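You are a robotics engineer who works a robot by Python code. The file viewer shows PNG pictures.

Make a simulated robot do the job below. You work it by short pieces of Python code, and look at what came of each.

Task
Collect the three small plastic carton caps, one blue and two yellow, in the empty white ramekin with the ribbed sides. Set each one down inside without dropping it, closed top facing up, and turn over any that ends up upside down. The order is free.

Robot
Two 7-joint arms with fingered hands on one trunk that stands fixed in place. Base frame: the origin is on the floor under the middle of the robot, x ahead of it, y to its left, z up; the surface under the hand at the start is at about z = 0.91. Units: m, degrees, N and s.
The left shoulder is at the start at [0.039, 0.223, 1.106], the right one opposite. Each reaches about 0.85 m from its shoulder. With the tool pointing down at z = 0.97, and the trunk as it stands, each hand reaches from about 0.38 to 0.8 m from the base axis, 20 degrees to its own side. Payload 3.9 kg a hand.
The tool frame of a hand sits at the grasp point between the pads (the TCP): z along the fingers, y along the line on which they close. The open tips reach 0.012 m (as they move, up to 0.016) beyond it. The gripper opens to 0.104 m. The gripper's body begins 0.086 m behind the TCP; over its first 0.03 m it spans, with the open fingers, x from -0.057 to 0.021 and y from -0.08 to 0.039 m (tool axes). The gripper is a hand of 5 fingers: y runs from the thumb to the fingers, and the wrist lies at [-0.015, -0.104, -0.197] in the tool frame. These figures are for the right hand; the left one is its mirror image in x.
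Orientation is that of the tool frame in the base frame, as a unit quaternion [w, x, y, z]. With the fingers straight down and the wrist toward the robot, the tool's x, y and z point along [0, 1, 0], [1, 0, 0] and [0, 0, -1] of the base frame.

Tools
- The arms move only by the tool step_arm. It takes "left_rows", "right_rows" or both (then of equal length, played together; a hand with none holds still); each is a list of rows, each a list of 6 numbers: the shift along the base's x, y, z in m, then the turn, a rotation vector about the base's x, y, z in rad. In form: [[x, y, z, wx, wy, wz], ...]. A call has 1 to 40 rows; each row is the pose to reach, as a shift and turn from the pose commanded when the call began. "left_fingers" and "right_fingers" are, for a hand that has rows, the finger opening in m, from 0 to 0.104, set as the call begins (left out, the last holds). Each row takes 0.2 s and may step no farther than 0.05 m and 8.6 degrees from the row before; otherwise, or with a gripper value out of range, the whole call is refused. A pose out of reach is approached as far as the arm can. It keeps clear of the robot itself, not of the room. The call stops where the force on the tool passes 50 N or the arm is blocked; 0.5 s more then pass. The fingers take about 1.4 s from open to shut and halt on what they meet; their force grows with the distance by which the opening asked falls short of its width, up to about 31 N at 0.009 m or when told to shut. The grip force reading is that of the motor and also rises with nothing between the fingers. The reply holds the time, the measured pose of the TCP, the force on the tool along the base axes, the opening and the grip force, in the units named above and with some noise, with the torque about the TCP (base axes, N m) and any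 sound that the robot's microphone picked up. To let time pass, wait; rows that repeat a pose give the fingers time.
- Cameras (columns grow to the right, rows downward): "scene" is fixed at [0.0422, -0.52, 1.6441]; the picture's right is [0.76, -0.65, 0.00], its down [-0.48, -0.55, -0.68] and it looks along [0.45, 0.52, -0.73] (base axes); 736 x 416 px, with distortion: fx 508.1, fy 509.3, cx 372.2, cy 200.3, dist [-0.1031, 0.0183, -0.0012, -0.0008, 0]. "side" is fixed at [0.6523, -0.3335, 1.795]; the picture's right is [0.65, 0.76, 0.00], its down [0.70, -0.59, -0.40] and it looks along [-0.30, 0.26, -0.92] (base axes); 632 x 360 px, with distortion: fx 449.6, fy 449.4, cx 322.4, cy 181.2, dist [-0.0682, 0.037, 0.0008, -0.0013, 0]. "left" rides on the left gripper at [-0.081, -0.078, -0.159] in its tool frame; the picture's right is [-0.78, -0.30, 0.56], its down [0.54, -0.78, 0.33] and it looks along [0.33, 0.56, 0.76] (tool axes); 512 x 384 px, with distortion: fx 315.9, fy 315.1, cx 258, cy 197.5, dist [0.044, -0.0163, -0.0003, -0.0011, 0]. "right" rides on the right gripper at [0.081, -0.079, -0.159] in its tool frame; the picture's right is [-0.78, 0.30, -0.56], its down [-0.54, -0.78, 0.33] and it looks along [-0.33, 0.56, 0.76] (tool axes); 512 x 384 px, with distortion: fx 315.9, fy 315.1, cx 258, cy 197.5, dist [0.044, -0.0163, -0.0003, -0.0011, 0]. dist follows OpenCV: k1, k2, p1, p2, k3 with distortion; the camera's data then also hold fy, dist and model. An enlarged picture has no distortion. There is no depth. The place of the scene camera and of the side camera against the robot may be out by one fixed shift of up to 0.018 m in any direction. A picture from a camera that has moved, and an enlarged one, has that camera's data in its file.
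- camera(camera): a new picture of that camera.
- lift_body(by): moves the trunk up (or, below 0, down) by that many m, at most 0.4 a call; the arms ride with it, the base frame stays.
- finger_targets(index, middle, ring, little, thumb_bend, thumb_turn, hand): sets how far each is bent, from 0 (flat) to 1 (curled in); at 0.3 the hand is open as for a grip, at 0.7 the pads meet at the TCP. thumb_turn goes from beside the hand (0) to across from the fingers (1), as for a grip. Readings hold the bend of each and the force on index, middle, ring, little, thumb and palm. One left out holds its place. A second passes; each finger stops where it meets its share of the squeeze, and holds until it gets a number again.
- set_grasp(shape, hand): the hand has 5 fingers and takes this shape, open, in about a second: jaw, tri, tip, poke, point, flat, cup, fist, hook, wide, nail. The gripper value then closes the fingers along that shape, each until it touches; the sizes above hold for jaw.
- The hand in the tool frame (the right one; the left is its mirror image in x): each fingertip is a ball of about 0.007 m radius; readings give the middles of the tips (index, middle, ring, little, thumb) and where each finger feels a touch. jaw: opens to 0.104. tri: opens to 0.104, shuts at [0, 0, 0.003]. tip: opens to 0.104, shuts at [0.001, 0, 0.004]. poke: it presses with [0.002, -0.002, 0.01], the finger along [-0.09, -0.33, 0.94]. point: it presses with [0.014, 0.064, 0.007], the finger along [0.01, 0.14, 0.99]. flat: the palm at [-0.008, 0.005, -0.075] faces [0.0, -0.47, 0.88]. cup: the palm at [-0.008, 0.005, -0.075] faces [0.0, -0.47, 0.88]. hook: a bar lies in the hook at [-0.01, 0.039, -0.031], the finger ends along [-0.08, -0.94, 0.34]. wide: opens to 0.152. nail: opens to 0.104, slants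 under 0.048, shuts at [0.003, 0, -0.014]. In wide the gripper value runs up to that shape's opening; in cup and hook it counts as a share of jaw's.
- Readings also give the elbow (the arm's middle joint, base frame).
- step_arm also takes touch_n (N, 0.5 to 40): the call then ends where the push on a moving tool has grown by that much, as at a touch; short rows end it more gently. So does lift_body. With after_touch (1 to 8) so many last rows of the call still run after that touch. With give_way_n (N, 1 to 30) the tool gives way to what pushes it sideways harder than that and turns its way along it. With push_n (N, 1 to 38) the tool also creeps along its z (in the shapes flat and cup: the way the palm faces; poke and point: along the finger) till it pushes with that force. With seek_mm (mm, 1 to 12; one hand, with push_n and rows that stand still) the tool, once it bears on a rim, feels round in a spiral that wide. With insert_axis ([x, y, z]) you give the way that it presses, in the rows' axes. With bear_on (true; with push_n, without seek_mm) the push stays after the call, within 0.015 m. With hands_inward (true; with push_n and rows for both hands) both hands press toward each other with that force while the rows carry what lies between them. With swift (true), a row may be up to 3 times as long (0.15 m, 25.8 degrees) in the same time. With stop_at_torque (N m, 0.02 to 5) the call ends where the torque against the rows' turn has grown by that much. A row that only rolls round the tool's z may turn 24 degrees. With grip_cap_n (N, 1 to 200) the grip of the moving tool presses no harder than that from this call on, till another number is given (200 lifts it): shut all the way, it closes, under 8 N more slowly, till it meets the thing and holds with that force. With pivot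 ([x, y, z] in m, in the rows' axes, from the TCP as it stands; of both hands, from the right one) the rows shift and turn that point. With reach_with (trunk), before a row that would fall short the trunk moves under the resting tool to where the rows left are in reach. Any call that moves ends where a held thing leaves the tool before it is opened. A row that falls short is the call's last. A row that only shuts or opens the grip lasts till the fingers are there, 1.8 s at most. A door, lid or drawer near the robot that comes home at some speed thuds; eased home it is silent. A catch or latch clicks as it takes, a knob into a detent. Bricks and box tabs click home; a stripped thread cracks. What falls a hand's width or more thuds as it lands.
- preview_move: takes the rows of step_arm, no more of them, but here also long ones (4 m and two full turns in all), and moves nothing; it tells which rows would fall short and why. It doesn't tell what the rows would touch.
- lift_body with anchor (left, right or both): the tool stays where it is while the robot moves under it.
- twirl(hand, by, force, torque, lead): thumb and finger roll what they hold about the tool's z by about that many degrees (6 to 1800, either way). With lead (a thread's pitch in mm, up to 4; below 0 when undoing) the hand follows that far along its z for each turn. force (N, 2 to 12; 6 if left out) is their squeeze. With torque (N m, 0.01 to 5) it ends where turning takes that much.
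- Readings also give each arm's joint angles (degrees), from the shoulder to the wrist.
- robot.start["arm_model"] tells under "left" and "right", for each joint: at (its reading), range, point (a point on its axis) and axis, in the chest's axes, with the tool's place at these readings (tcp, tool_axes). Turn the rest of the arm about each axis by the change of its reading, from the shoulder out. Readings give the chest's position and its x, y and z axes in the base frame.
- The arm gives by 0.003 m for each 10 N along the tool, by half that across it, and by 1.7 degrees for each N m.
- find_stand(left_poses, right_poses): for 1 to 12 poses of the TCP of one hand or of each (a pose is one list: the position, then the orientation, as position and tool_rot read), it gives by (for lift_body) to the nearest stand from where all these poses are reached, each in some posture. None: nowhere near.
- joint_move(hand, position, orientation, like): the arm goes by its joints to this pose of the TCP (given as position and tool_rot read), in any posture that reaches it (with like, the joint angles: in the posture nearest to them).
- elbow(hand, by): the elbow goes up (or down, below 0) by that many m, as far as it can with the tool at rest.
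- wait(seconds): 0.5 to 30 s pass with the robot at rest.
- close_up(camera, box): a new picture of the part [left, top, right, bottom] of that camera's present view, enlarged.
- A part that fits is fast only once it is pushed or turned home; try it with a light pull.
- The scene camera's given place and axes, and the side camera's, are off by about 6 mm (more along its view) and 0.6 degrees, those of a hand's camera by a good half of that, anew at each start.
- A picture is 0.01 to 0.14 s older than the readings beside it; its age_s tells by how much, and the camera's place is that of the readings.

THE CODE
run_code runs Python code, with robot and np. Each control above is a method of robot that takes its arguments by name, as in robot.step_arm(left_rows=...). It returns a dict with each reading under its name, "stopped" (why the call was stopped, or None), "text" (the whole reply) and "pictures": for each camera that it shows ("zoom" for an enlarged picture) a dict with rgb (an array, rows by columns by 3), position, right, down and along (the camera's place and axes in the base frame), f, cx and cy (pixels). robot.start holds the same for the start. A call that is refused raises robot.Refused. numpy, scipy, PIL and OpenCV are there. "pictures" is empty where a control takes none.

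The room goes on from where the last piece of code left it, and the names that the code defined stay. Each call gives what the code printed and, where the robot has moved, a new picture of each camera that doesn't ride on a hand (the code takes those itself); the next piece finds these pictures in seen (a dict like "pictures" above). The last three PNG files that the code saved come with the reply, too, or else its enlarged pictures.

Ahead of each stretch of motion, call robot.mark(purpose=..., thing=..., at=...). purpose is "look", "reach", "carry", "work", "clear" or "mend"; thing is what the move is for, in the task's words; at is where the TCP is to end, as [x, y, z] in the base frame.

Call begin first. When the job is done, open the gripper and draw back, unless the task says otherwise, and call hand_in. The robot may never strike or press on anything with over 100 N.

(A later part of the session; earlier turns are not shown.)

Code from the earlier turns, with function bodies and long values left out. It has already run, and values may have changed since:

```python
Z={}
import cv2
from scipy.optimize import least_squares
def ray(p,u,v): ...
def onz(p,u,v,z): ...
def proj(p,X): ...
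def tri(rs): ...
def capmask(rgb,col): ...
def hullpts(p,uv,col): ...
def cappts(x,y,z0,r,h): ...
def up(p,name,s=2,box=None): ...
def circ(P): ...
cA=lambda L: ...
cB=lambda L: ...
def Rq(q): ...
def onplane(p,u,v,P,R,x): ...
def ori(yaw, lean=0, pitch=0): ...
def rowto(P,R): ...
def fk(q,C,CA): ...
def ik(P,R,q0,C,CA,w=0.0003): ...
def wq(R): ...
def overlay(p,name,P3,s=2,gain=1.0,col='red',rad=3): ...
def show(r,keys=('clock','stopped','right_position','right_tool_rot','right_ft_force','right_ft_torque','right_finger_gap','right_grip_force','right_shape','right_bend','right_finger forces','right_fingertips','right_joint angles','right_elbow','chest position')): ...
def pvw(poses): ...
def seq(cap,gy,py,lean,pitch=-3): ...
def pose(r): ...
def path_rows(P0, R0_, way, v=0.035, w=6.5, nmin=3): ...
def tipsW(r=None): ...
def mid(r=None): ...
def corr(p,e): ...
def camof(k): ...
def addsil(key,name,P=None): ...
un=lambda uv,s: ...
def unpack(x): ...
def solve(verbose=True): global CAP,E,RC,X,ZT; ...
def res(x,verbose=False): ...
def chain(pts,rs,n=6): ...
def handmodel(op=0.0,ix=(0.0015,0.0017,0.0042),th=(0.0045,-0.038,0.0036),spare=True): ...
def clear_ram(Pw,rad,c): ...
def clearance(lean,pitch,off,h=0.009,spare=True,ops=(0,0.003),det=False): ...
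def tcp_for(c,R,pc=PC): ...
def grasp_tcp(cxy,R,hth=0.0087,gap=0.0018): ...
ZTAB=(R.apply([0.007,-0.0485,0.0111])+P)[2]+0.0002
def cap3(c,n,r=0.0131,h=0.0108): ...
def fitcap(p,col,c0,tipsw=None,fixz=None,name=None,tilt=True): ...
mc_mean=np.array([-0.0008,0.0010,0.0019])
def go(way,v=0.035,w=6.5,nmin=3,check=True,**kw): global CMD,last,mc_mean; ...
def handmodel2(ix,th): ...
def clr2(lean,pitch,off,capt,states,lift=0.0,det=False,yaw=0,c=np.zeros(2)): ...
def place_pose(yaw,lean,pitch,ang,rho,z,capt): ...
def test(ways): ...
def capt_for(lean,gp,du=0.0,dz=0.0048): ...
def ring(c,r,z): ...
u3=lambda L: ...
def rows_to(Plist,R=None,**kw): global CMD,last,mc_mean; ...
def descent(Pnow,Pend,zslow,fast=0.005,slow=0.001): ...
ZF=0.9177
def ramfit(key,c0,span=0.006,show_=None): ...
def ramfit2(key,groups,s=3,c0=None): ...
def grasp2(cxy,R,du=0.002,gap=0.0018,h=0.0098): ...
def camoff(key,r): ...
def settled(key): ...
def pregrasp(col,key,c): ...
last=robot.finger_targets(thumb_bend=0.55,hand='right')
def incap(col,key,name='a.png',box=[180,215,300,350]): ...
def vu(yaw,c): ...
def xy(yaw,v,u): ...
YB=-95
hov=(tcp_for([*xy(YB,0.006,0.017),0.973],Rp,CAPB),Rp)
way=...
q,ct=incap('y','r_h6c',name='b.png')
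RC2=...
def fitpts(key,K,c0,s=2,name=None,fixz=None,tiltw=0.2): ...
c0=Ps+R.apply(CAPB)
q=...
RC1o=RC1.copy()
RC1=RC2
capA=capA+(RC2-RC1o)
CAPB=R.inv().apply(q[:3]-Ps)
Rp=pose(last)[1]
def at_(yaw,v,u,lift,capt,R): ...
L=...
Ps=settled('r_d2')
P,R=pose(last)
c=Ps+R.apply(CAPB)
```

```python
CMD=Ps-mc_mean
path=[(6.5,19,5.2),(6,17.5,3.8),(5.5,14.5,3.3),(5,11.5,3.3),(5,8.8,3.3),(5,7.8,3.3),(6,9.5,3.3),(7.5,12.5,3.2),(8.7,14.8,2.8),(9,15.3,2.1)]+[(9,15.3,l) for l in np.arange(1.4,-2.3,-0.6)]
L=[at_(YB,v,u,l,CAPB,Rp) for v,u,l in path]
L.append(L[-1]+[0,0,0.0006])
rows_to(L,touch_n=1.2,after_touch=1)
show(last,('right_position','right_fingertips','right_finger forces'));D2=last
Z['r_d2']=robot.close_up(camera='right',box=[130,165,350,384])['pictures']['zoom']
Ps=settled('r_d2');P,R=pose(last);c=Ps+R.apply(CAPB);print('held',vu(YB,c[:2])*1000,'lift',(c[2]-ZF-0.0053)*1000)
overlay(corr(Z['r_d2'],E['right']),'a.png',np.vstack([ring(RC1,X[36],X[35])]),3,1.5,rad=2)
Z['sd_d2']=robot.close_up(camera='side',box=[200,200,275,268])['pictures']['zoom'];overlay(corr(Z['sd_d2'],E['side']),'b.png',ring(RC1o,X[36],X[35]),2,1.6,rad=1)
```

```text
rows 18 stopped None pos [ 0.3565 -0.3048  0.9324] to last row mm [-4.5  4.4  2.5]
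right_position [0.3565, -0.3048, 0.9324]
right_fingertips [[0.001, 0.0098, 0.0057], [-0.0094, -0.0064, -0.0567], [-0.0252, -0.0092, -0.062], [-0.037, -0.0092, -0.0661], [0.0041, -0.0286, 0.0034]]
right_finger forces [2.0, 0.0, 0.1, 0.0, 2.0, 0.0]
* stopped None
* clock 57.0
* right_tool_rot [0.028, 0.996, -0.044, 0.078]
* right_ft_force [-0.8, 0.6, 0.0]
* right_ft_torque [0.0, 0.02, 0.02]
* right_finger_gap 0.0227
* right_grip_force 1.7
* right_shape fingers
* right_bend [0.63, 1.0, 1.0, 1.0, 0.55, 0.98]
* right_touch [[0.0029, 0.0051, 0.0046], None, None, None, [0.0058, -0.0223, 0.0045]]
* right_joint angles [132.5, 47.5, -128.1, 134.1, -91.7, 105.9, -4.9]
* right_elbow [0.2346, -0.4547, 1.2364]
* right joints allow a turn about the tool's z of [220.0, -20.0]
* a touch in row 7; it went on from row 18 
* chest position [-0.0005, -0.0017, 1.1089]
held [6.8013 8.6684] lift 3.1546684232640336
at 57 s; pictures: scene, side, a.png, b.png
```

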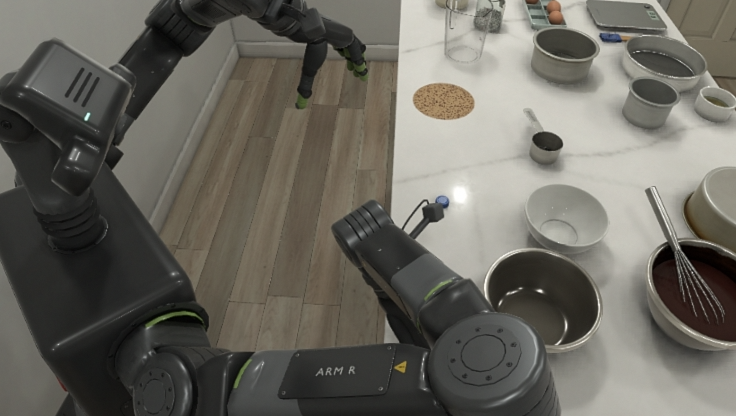

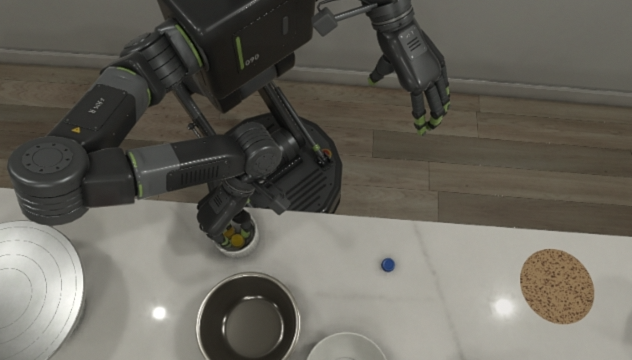

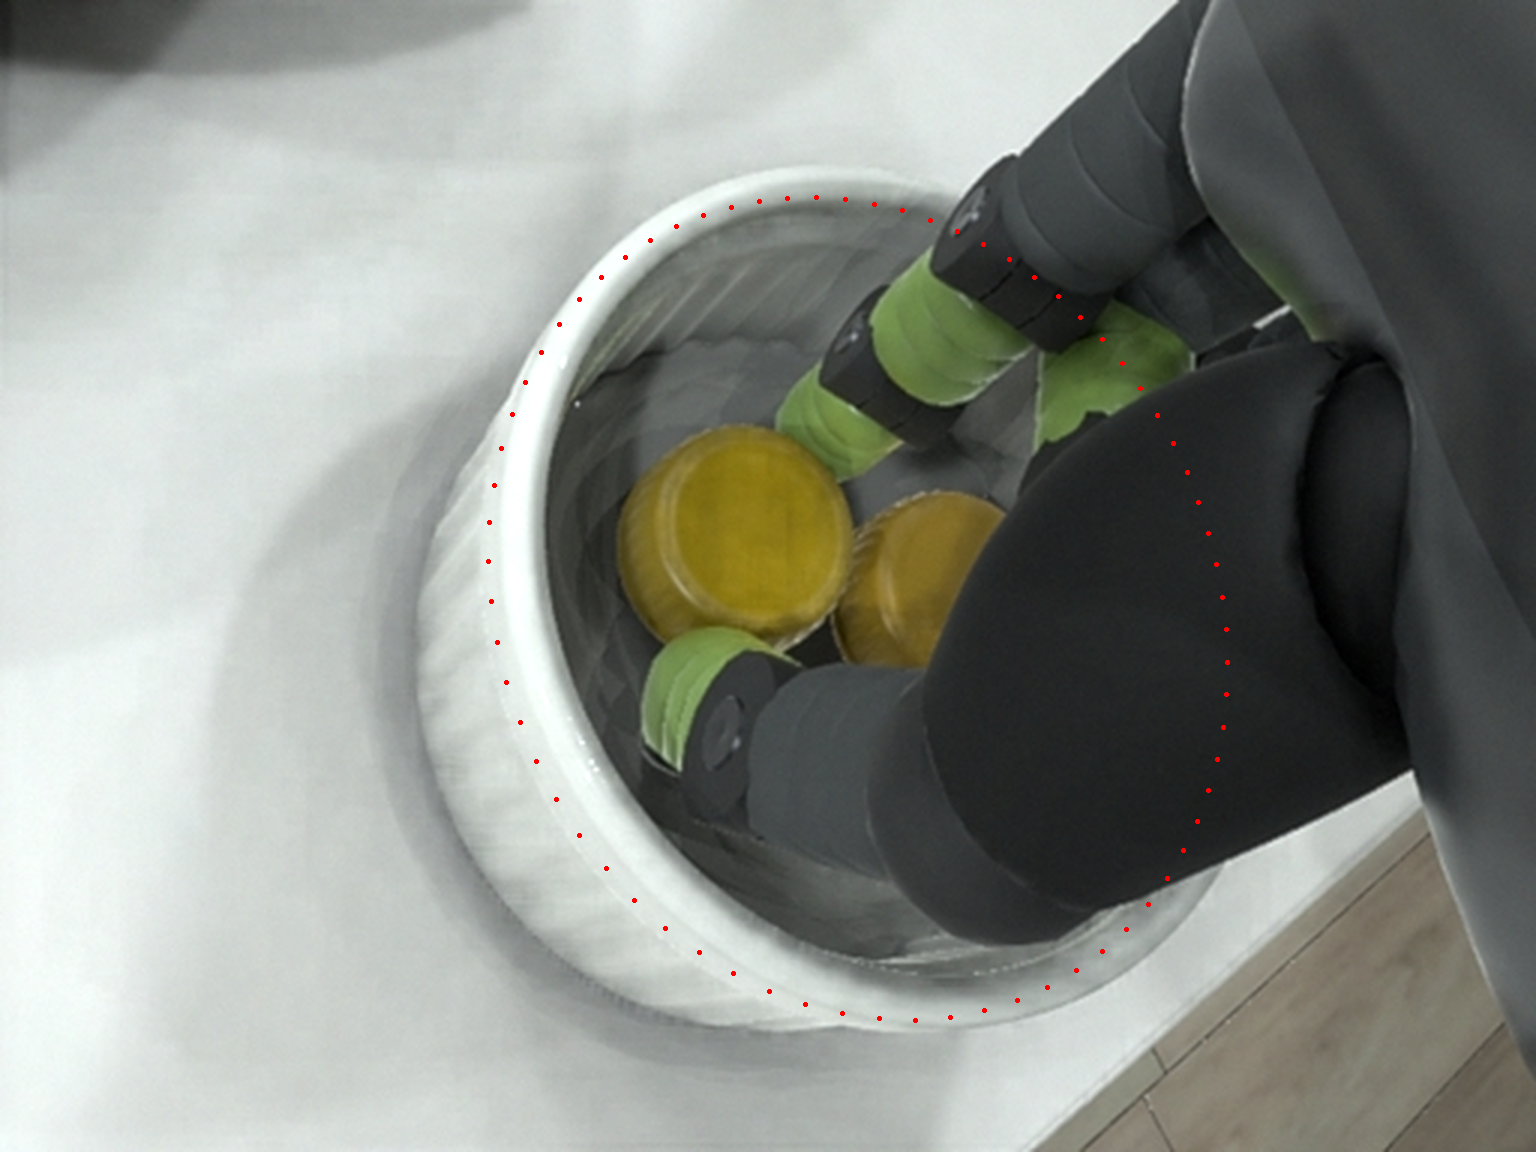

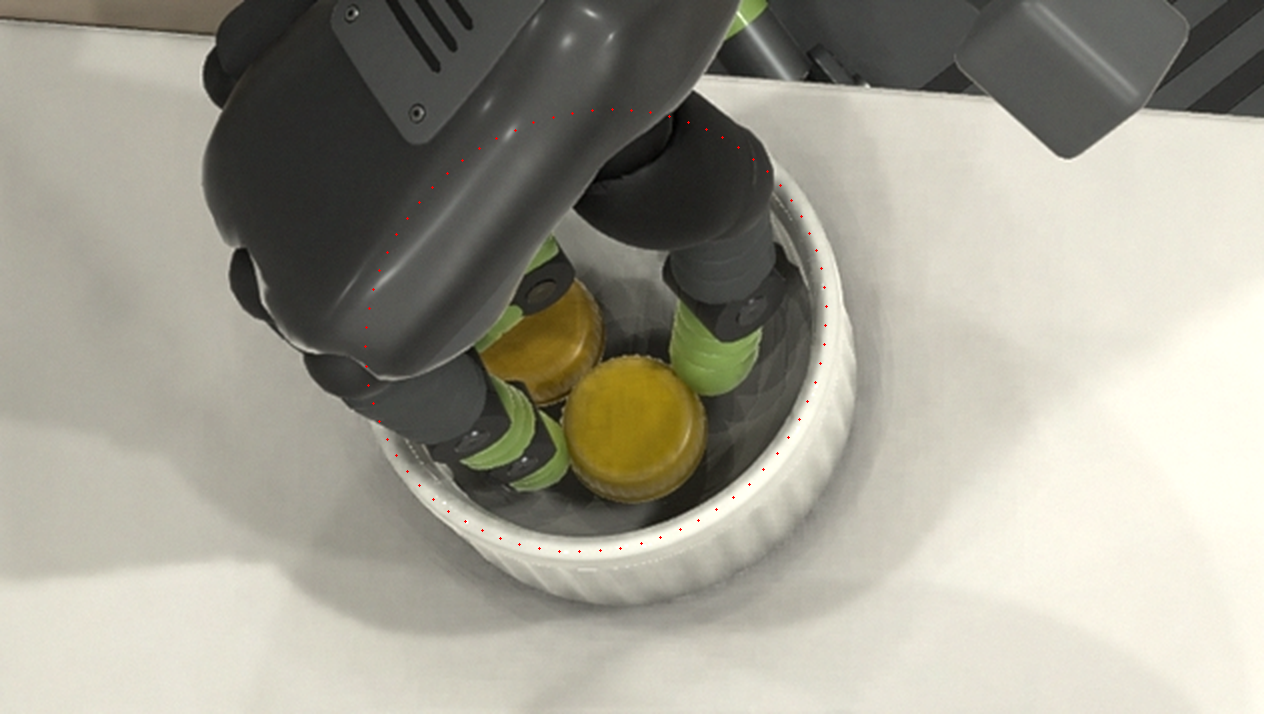

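```python
RC3=ramfit2('r_d2',{'in':[(545,540),(553,440),(585,345),(640,270),(720,218),(810,198),(900,205),(555,650),(595,760),(660,850),(750,925),(850,962),(950,977),(1040,955)],
 'out':[(820,164),(730,178),(650,218),(580,290),(920,182),(930,1032),(1040,1015),(1140,965),(1215,880)],
 'fl':[(590,385),(650,352),(730,340),(800,350)],'bot':[(417,640),(425,550),(425,740),(465,850),(540,940),(640,1005),(730,1028)]},c0=RC1)
print('hand-frame ramekin vs before',(RC3-RC1)*1000)
RC1=RC3;print('held (hand cam)',vu(YB,c[:2])*1000)
KB=[(564,430),(572,392),(595,364),(635,354),(668,360),(703,405),(707,440),(695,475),(670,496),(635,503),(600,494),(575,468)]
KA=[(578,280),(598,305),(606,338),(598,368),(570,392),(545,405),(505,392),(483,358)]
for lift in [0,3]:
    qb=fitpts('sd_d2',KB,np.array([*xy(YB,0.007,0.008),ZF+0.0053]),fixz=ZF+0.0053+lift/1000,tiltw=0.02);print(lift,'B',(vu(YB,qb[:2]-RC1o+RC1)*1000).round(1))
qa=fitpts('sd_d2',KA,np.array([*xy(YB,0.012,-0.016),ZF+0.0053]),fixz=ZF+0.0053,tiltw=0.001,name='b.png');d=qa[:2]-RC1o;print('A',(vu(YB,qa[:2]-RC1o+RC1)*1000).round(1),np.linalg.norm(d),np.degrees(np.arctan2(d[1],d[0])))
```

```text
rms 0.58 shift from start [-1.7  1.4]
hand-frame ramekin vs before [-1.5728 -1.9898]
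held (hand cam) [ 4.6819 10.0618]
0 B [ 3.8 10.8]
3 B [ 3.9 11.8]
A [  9.4 -17.1] 0.019458045872334115 -156.26544829166124
at 57 s; pictures: b.png
```

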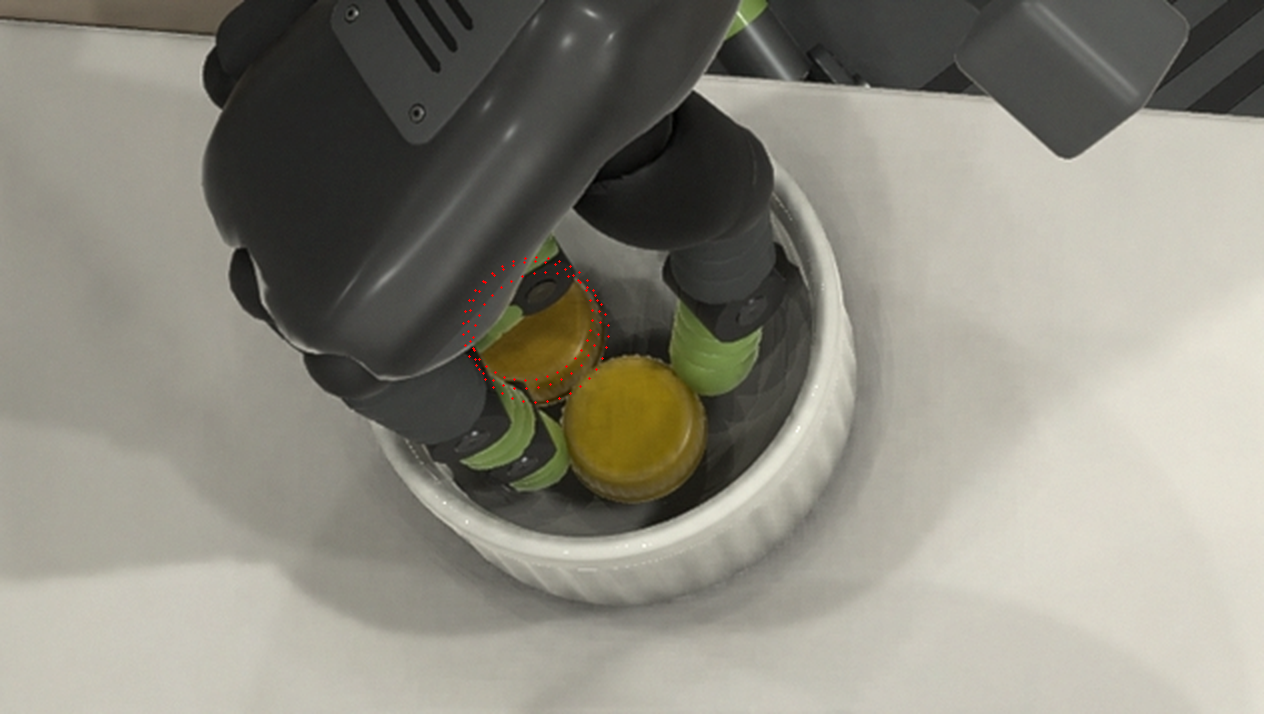

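```python
CMD=Ps-mc_mean
a=np.radians(YB);ev=np.array([np.cos(a),np.sin(a),0]);eu=np.array([-np.sin(a),np.cos(a),0]);ez=np.array([0,0,1.])
rel=[(1.8,1.3,0.3),(4,3.4,0.4),(5.6,5.0,0.2),(6,5.5,-0.4)]+[(6,5.5,l) for l in np.arange(-1.0,-6.0,-0.6)]
L=[Ps+(v*ev+u*eu+l*ez)/1000 for v,u,l in rel];L.append(L[-1]+[0,0,0.0007])
rows_to(L,touch_n=1.5,after_touch=1)
show(last,('right_position','right_fingertips','right_finger forces'));D2=last
Z['r_d2']=robot.close_up(camera='right',box=[130,165,350,384])['pictures']['zoom']
Ps=settled('r_d2');P,R=pose(last);c=Ps+R.apply(CAPB);print('held',vu(YB,c[:2])*1000,'lift',(c[2]-ZF-0.0053)*1000)
overlay(corr(Z['r_d2'],E['right']),'a.png',np.vstack([ring(RC1,X[36],X[35])]),3,1.5,rad=2)
Z['sd_d2']=robot.close_up(camera='side',box=[200,200,275,268])['pictures']['zoom'];overlay(corr(Z['sd_d2'],E['side']),'b.png',ring(RC1o,X[36],X[35]),2,1.6,rad=1)
```

```text
rows 14 stopped None pos [ 0.3624 -0.3109  0.9348] to last row mm [2.9 2.  5.3]
right_position [0.3624, -0.3109, 0.9348]
right_fingertips [[0.0016, 0.0091, 0.0054], [-0.0101, -0.0069, -0.0578], [-0.0252, -0.0092, -0.062], [-0.037, -0.0092, -0.0661], [0.0005, -0.0299, 0.0027]]
right_finger forces [0.6, 0.0, 0.1, 0.0, 0.5, 0.1]
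* stopped None
* clock 59.8
* right_tool_rot [0.028, 0.996, -0.044, 0.078]
* right_ft_force [0.2, 1.0, 0.7]
* right_ft_torque [0.02, 0.0, -0.03]
* right_finger_gap 0.024
* right_grip_force 0.7
* right_shape fingers
* right_bend [0.64, 1.0, 1.0, 1.0, 0.55, 1.0]
* right_touch [[0.002, 0.0033, 0.0059], None, None, None, [0.0026, -0.0233, 0.0038]]
* right_joint angles [132.7, 48.6, -128.5, 133.3, -92.7, 106.0, -6.8]
* right_elbow [0.2268, -0.4605, 1.2315]
* right joints allow a turn about the tool's z of [220.0, -30.0]
* a touch in row 7; it went on from row 14 
* chest position [-0.0005, -0.0017, 1.1089]
held [ 9.5472 16.41  ] lift 3.2546684232640226
at 60 s; pictures: scene, side, a.png, b.png
```

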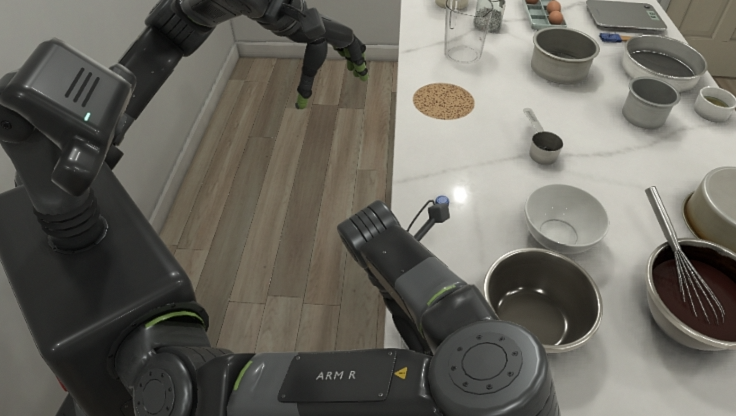

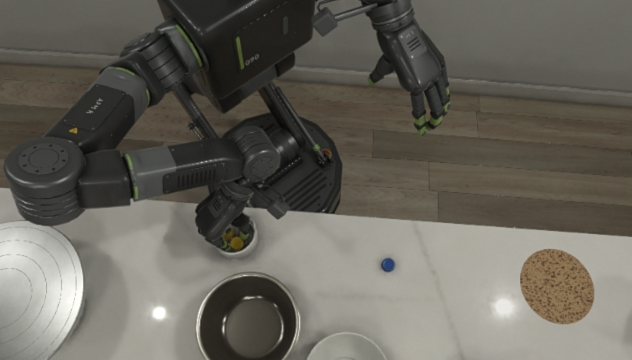

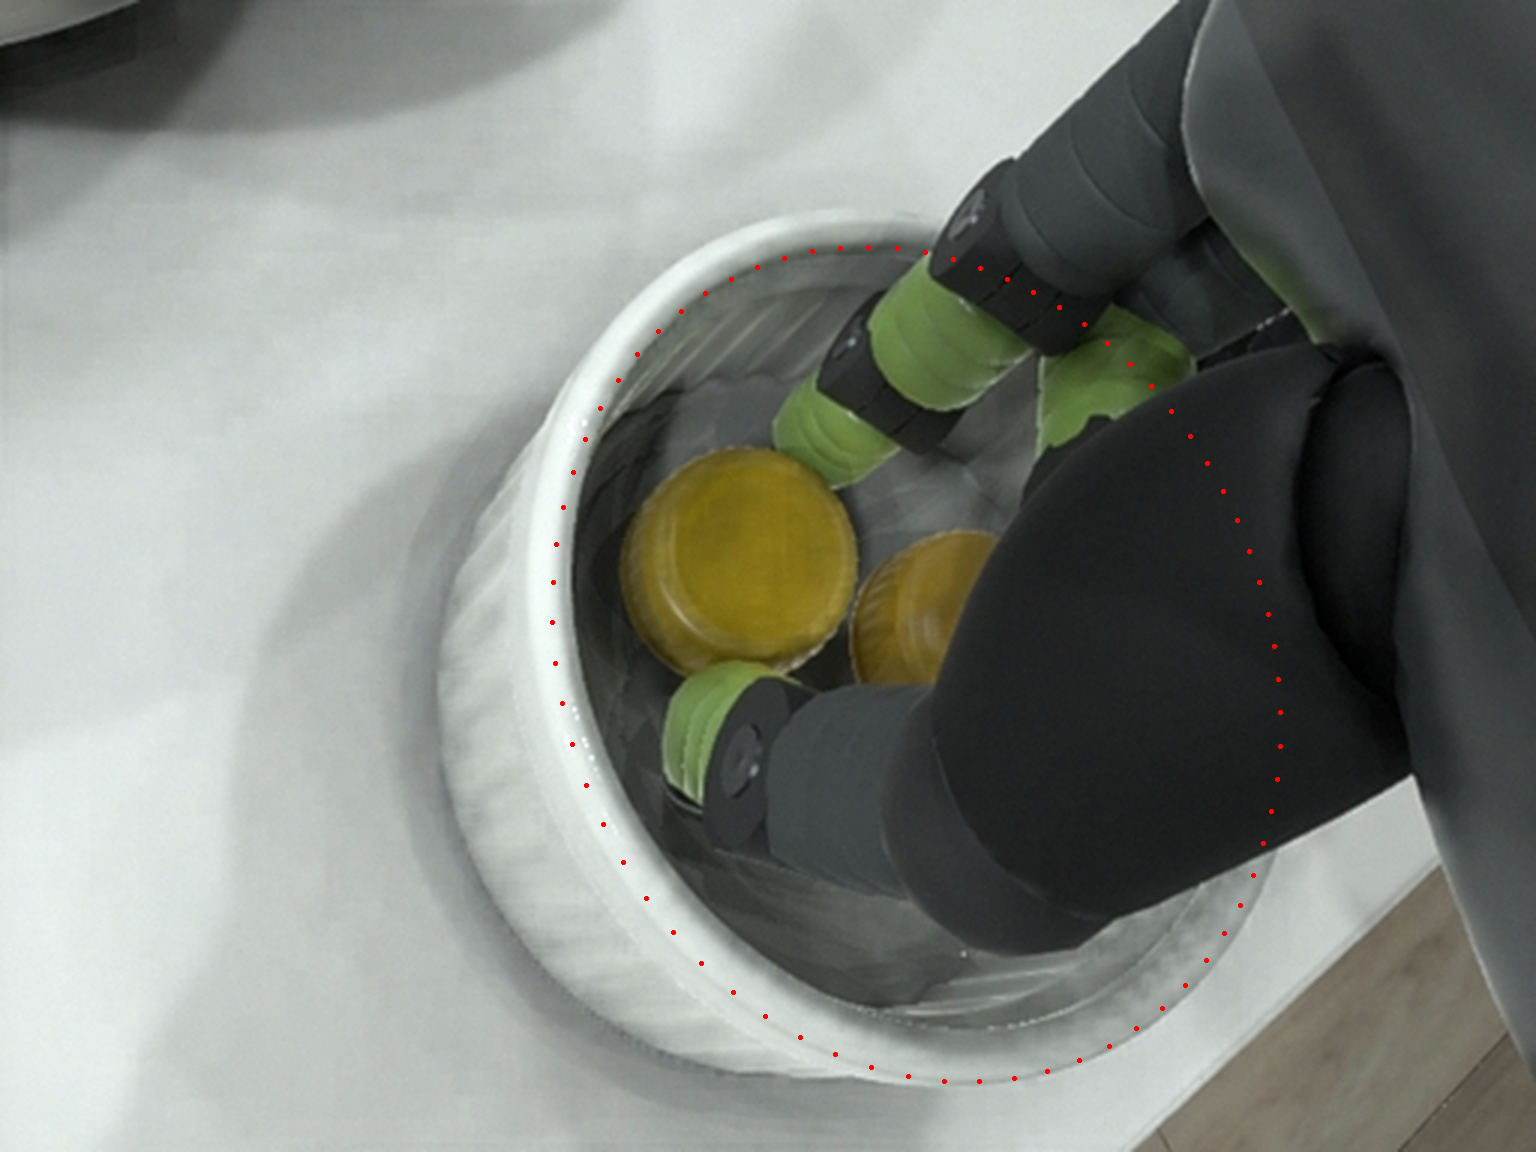

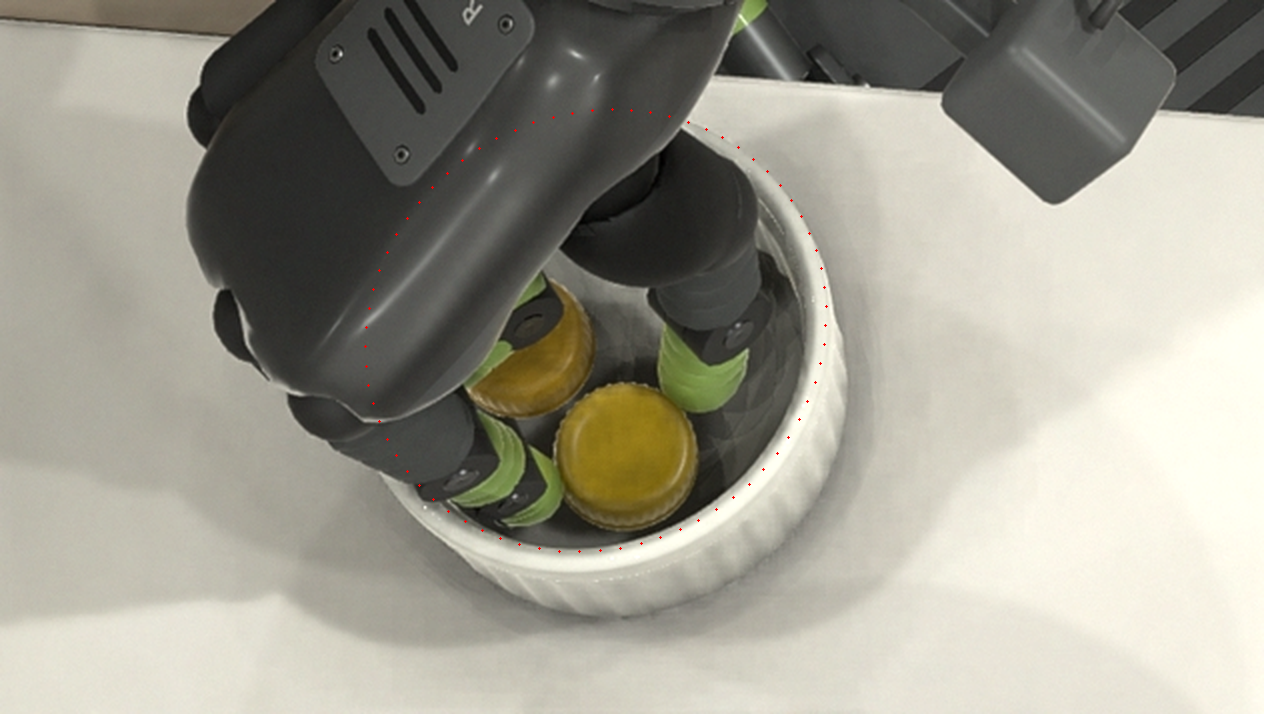

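```python
RCh=ramfit2('r_d2',{'in':[(572,580),(580,480),(612,390),(670,315),(750,262),(840,241),(920,245),(582,690),(620,800),(690,895),(780,975),(880,1018),(980,1030),(1080,1005),(1160,950)],
 'out':[(850,208),(760,220),(680,260),(610,325),(930,216),(960,1087),(1070,1068),(1170,1015),(1240,935),(1275,855)],
 'fl':[(620,420),(680,388),(750,376)],'bot':[(438,690),(448,590),(445,780),(485,885),(560,980),(660,1048),(750,1072)]},c0=RC1)
RCs=ramfit2('sd_d2',{'in':[(757,195),(790,255),(802,330),(785,410),(740,475),(670,525),(580,547),(500,532),(450,503)],'out':[(700,128),(770,170),(815,240),(832,310)]},s=2,c0=RC1o)
KBh=[(621,565),(630,515),(655,478),(700,454),(745,446),(790,458),(830,490),(853,530),(859,570),(850,610),(825,648),(800,666),(630,620),(655,658)]
KBs=[(554,457),(562,420),(588,392),(625,383),(660,390),(692,430),(697,465),(685,500),(660,522),(625,531),(590,522),(565,497)]
for lift in [-2,0,2,4]:
    z=ZF+0.0053+lift/1000
    a_=fitpts('r_d2',KBh,np.array([*c[:2],z]),s=3,fixz=z,tiltw=0.05);b_=fitpts('sd_d2',KBs,np.array([*c[:2],z]),fixz=z,tiltw=0.05)
    print(lift,'hand',((a_[:2]-RCh)*1000).round(1),np.degrees(a_[3:]).round(1),'side',((b_[:2]-RCs)*1000).round(1),np.degrees(b_[3:]).round(1))
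KAh=[(850,630),(858,592),(880,562),(915,539),(960,530),(995,535),(853,660),(862,682)]
KAs=[(560,283),(585,310),(595,345),(586,380),(560,407),(525,418),(490,411),(468,390)]
for lift in [-2,0,2]:
    z=ZF+0.0053+lift/1000
    a_=fitpts('r_d2',KAh,np.array([*qa[:2],z]),s=3,fixz=z,tiltw=0.001);b_=fitpts('sd_d2',KAs,np.array([*qa[:2],z]),fixz=z,tiltw=0.001)
    print('A',lift,'hand',((a_[:2]-RCh)*1000).round(1),'side',((b_[:2]-RCs)*1000).round(1))
```

```text
rms 0.45 shift from start [ 0.  -0.2]
rms 0.36 shift from start [-1.4  0. ]
-2 hand [11.7 -9.1] [-5.2 -2. ] side [12.7 -7.3] [-2.8 -0.3]
0 hand [12.4 -8.2] [-4.7 -2. ] side [13.4 -7.4] [-2.7 -0.2]
2 hand [13.  -7.4] [-4.  -2.1] side [14.1 -7.4] [-2.7  0. ]
4 hand [13.6 -6.6] [-3.2 -2.2] side [14.7 -7.5] [-2.6  0.2]
A -2 hand [-19.1 -10.3] side [-17.9  -9.4]
A 0 hand [-18.3  -9.4] side [-17.2  -9.5]
A 2 hand [-17.5  -8.5] side [-16.5  -9.6]
at 60 s; pictures: none, as the robot has not moved
```

```python
robot.mark(purpose='clear',thing='second yellow carton cap',at=[0.364,-0.305,0.985])
last=robot.finger_targets(thumb_bend=0.485,hand='right')
show(last,('right_position','right_fingertips','right_finger forces'))
Z['r_d2b']=robot.close_up(camera='right',box=[130,165,350,384])['pictures']['zoom'];overlay(Z['r_d2b'],'a.png',[],2,1.5)
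Z['sd_d2b']=robot.close_up(camera='side',box=[200,200,275,268])['pictures']['zoom'];overlay(Z['sd_d2b'],'b.png',[],2,1.6)
```

```text
right_position [0.3624, -0.3108, 0.9349]
right_fingertips [[0.002, 0.0053, 0.0043], [-0.0101, -0.007, -0.0571], [-0.0252, -0.0092, -0.062], [-0.037, -0.0092, -0.0661], [0.0023, -0.0382, 0.0032]]
right_finger forces [0.1, 0.0, 0.1, 0.1, 0.0, 0.0]
* stopped None
* clock 61.0
* right_tool_rot [0.028, 0.996, -0.044, 0.078]
* right_ft_force [0.5, -1.2, -0.6]
* right_mean force [-0.1, 0.08, -0.07]
* right_ft_torque [0.03, 0.01, 0.0]
* right_finger_gap 0.0279
* right_grip_force 0.2
* right_shape fingers
* right_bend [0.67, 1.0, 1.0, 1.0, 0.52, 0.99]
* right_joint angles [132.8, 48.7, -128.5, 133.3, -92.8, 106.0, -6.8]
* right_elbow [0.2268, -0.4605, 1.2315]
* chest position [-0.0005, -0.0017, 1.1089]
at 61 s; pictures: scene, side, a.png, b.png
```

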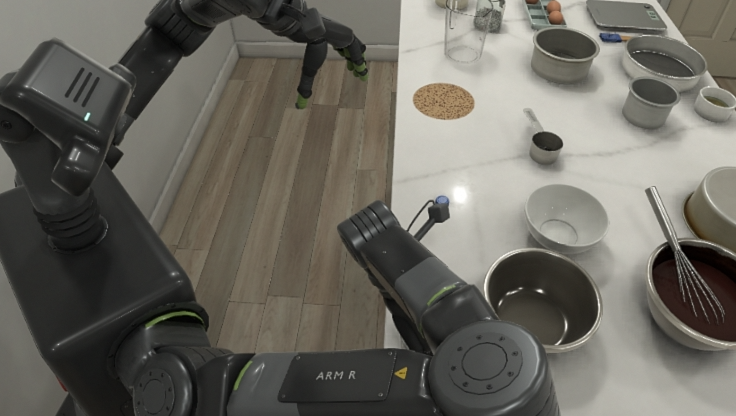

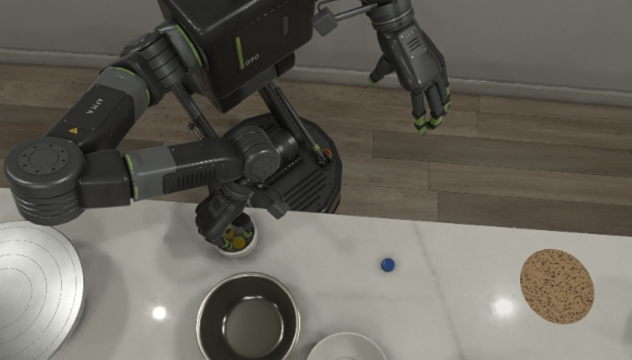

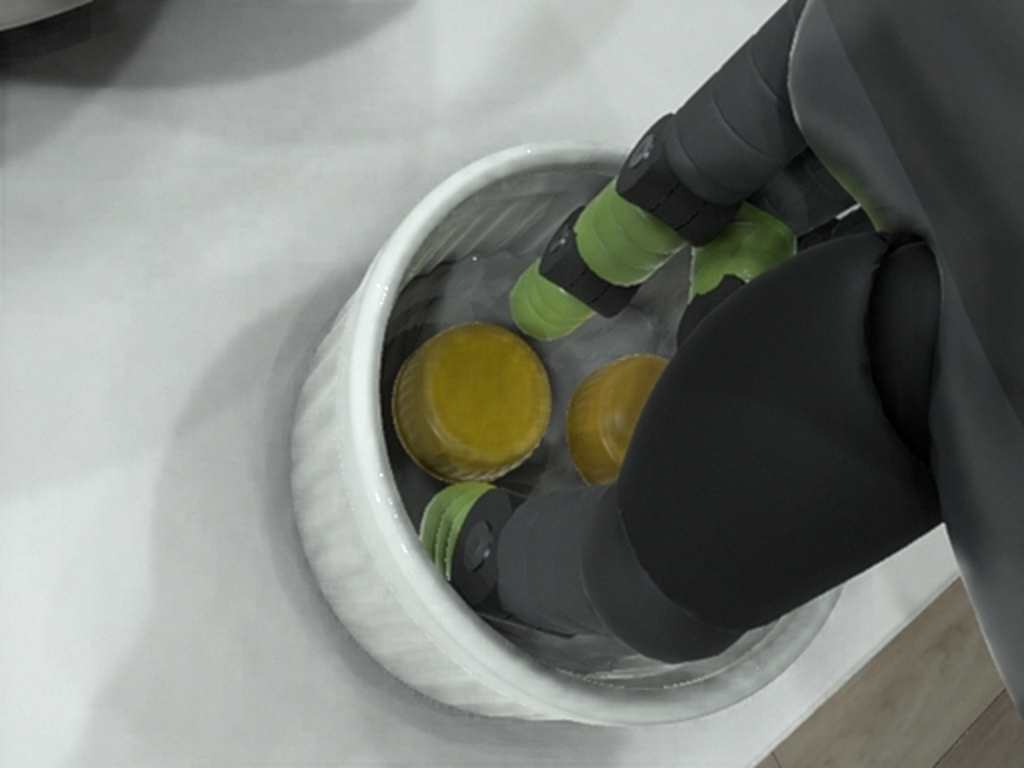

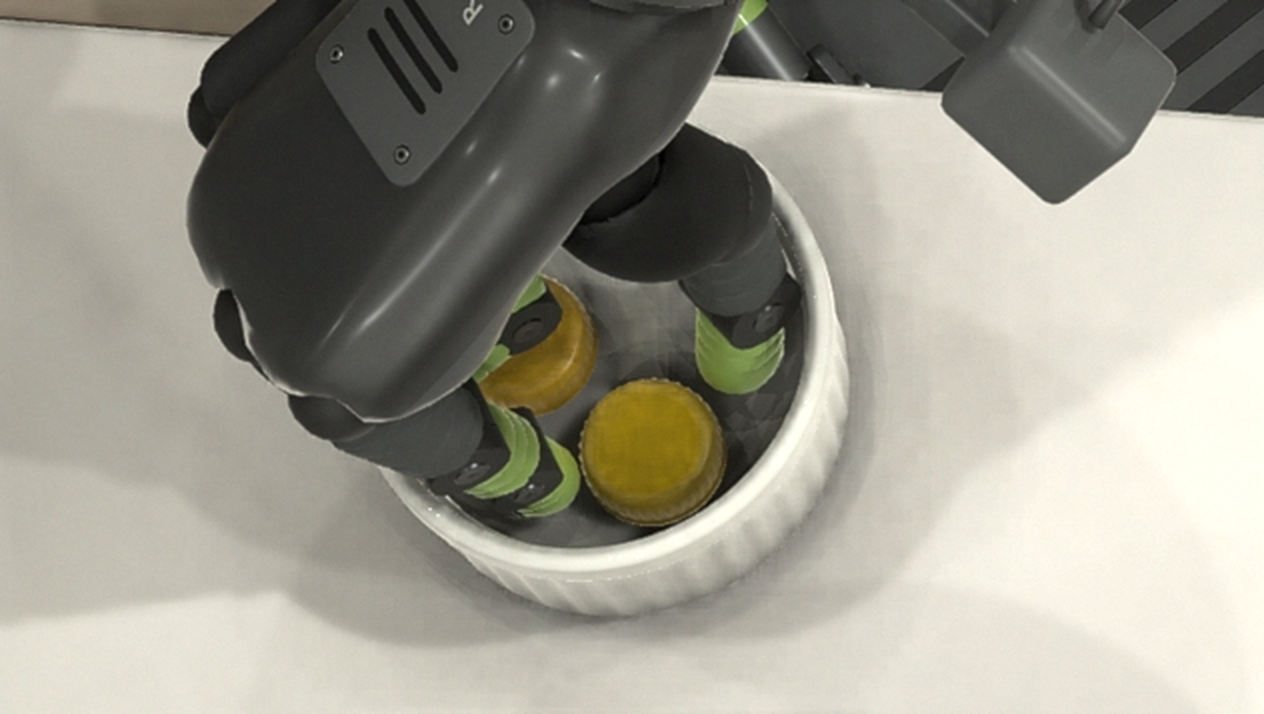

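```python
P,R=pose(last);Ps=settled('r_d2b');CMD=Ps-mc_mean
go([(Ps+[0,0,0.007]+0.0005*ev,R),(Ps+[0,0,0.018]+0.001*ev,R),(Ps+[0.0,0.003,0.055],R)],v=0.016)
print(last['right_finger forces'])
if last['stopped'] is None:
    IX=np.array([0.0020,0.0060,0.0044]);TH=np.array([0.0025,-0.034,0.0032])
    Rg=ori(5,-9,-0.3);Pg,lat=grasp2(CAP['blue'],Rg,du=0.0015,gap=0.0025,h=0.0098)
    robot.mark(purpose='reach',thing='blue carton cap',at=[float(v) for v in Pg])
    last=robot.finger_targets(thumb_bend=0.435,hand='right')
    way=[(np.array([0.43,-0.25,1.005]),ori(-72,-9,-2)),(np.array([0.56,-0.145,0.985]),ori(-12,-9,-1)),(Pg+[-0.004,-0.003,0.036],ori(3.5,-9,-0.3)),(Pg+[0,0,0.022],Rg)]
    go(way,v=0.04,w=7.5)
    show(last,('right_position','right_fingertips','right_finger forces'));H7=last
    Z['r_h7']=robot.close_up(camera='right',box=[165,190,315,350])['pictures']['zoom']
    q,e,n=fitcap(Z['r_h7'],'b',np.array([*CAP['blue'],ZTAB+0.005]),fixz=ZTAB+0.005,tilt=False,name='a.png');print(q[:3],(q[:2]-CAP['blue'])*1000,e,n)
    Z['sc_r3']=robot.close_up(camera='scene',box=[390,300,470,380])['pictures']['zoom'];overlay(Z['sc_r3'],'b.png',[],2,1.3)
    Z['sd_r3']=robot.close_up(camera='side',box=[200,205,275,268])['pictures']['zoom'];overlay(Z['sd_r3'],'c.png',[],2,1.3)
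```

```text
rows 6 stopped None pos [ 0.361  -0.3092  0.9891] err mm [ 0.5 -0.4 -0.7] deg [0. 0. 0.]
[0.1, 0.0, 0.0, 0.0, 0.1, 0.1]
rows 16 stopped None pos [ 0.6113 -0.1006  0.9469] err mm [1.2 1.5 1.9] deg [-0.2  0.1  0.1]
right_position [0.6113, -0.1006, 0.9469]
right_fingertips [[0.0029, 0.0072, 0.0042], [-0.0101, -0.007, -0.0571], [-0.0252, -0.0092, -0.062], [-0.037, -0.0092, -0.0661], [0.0037, -0.0426, 0.003]]
right_finger forces [0.0, 0.0, 0.0, 0.1, 0.0, 0.1]
* stopped None
* clock 67.1
* right_tool_rot [-0.056, 0.673, 0.736, 0.053]
* right_ft_force [0.2, -0.6, -0.9]
* right_ft_torque [0.01, 0.0, 0.0]
* right_finger_gap 0.0348
* right_grip_force 0.1
* right_shape fingers
* right_bend [0.65, 1.0, 1.0, 1.0, 0.47, 0.98]
* right_joint angles [115.3, 31.8, -112.7, 89.8, -101.8, 49.9, -116.0]
* right_elbow [0.3112, -0.3785, 1.196]
* right joints allow a turn about the tool's z of [110.0, -30.0]
* chest position [0.0009, -0.0016, 1.1094]
[ 0.592  -0.0982  0.914 ] [-1.3487  1.0185] 0.5636510954563962 115
at 67 s; pictures: scene, side, a.png, b.png, c.png
```

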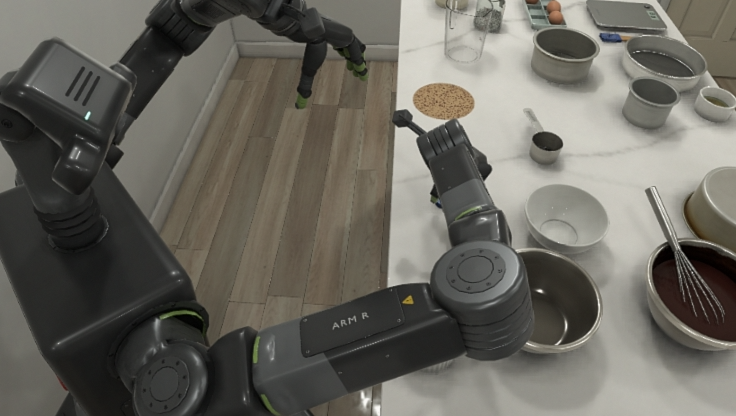

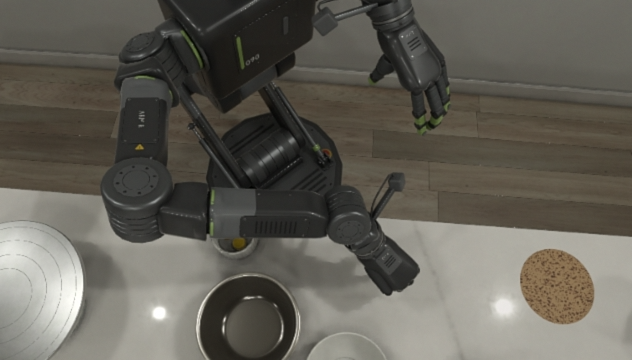

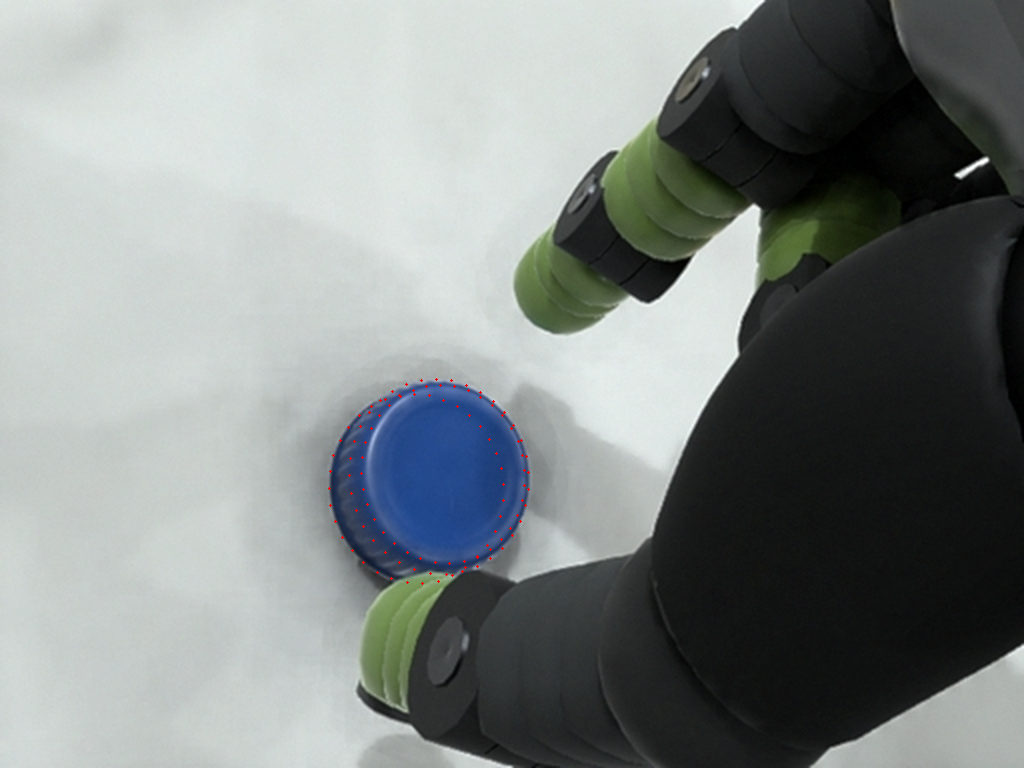

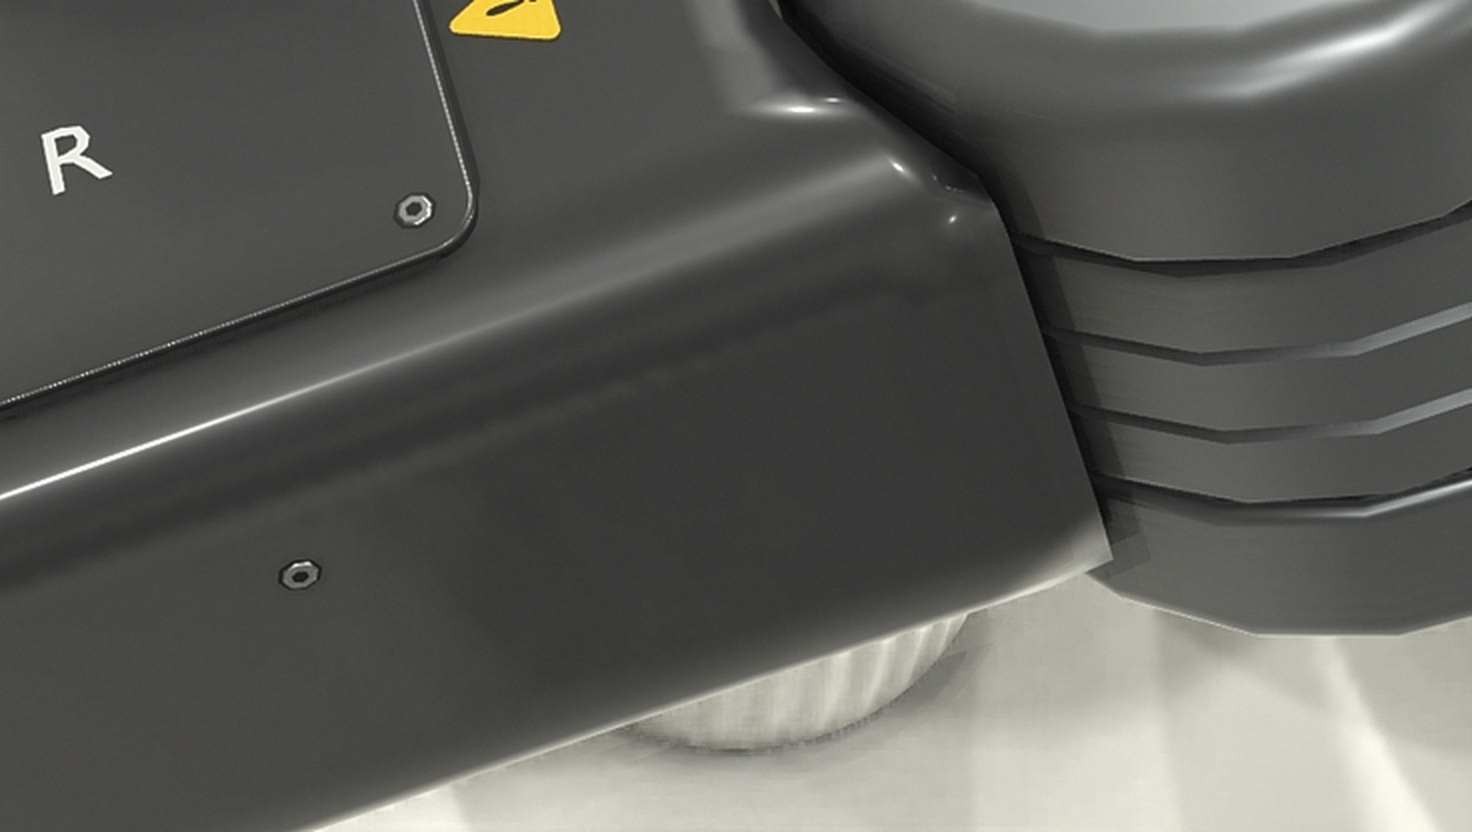

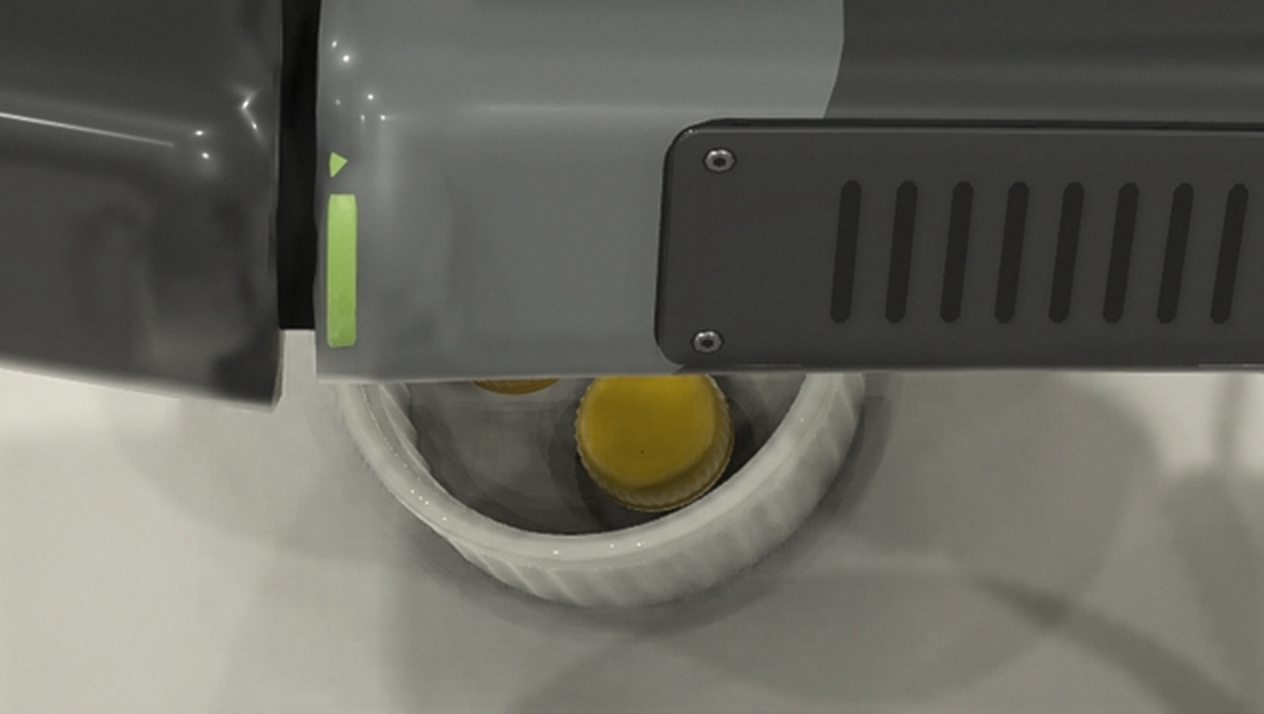

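```python
Ps=settled('r_h7');CMD=Ps-mc_mean
IX=np.array([0.0029,0.0072,0.0042]);TH=np.array([0.003,-0.034,0.0032])
Pg,lat=grasp2(q[:2],Rg,du=0.0012,gap=0.002,h=0.0097);print((Pg-Ps)*1000)
go([(Pg+[0,0,0.011],Rg),(Pg,Rg)],v=0.005,touch_n=2.5)
show(last,('right_position','right_fingertips','right_finger forces'))
def pregrasp(col,key,c):
    Z[key]=robot.close_up(camera='right',box=[180,215,300,350])['pictures']['zoom']
    q,e,n=fitcap(Z[key],col,np.array([*c,ZTAB+0.005]),fixz=ZTAB+0.005,tilt=False,name='a.png')
    _,R=pose(last);P=settled(key);T=R.apply(np.array(last['right_fingertips']))+P;ix=T[0];t=R.apply(TH)+P;u=(t-ix)[:2];u/=np.linalg.norm(u);lat=np.array([u[1],-u[0]]);d=q[:2]-ix[:2]
    print('cap',q[:2],'along from index',round(d@u*1000,1),'lateral',round(d@lat*1000,1),'tip heights',((T[[0,4],2]-ZTAB)*1000).round(1));return q
q=pregrasp('b','r_g3',q[:2])
```

```text
[ -1.6059  -1.7181 -22.7292]
rows 7 stopped None pos [ 0.608  -0.1016  0.9224] err mm [ 0.9 -0.1 -0.2] deg [ 0.3 -0.2 -0. ]
right_position [0.608, -0.1016, 0.9224]
right_fingertips [[0.0029, 0.0072, 0.0042], [-0.0101, -0.007, -0.0571], [-0.0252, -0.0092, -0.062], [-0.037, -0.0092, -0.0661], [0.0037, -0.0426, 0.003]]
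right_finger forces [0.2, 0.1, 0.0, 0.0, 0.0, 0.0]
* stopped None
* clock 68.9
* right_tool_rot [-0.056, 0.673, 0.735, 0.058]
* right_ft_force [-0.1, 0.1, 0.7]
* right_ft_torque [-0.01, -0.04, 0.02]
* right_finger_gap 0.035
* right_grip_force 0.9
* right_shape fingers
* right_bend [0.65, 1.0, 1.0, 1.0, 0.47, 0.98]
* right_joint angles [113.0, 32.5, -113.7, 91.0, -105.7, 47.7, -113.1]
* right_elbow [0.3162, -0.3833, 1.1838]
* right joints allow a turn about the tool's z of [120.0, -30.0]
* chest position [0.0009, -0.0017, 1.1094]
cap [ 0.5944 -0.0989] along from index 21.6 lateral 1.6 tip heights [10.  10.8]
at 69 s; pictures: scene, side, a.png
```

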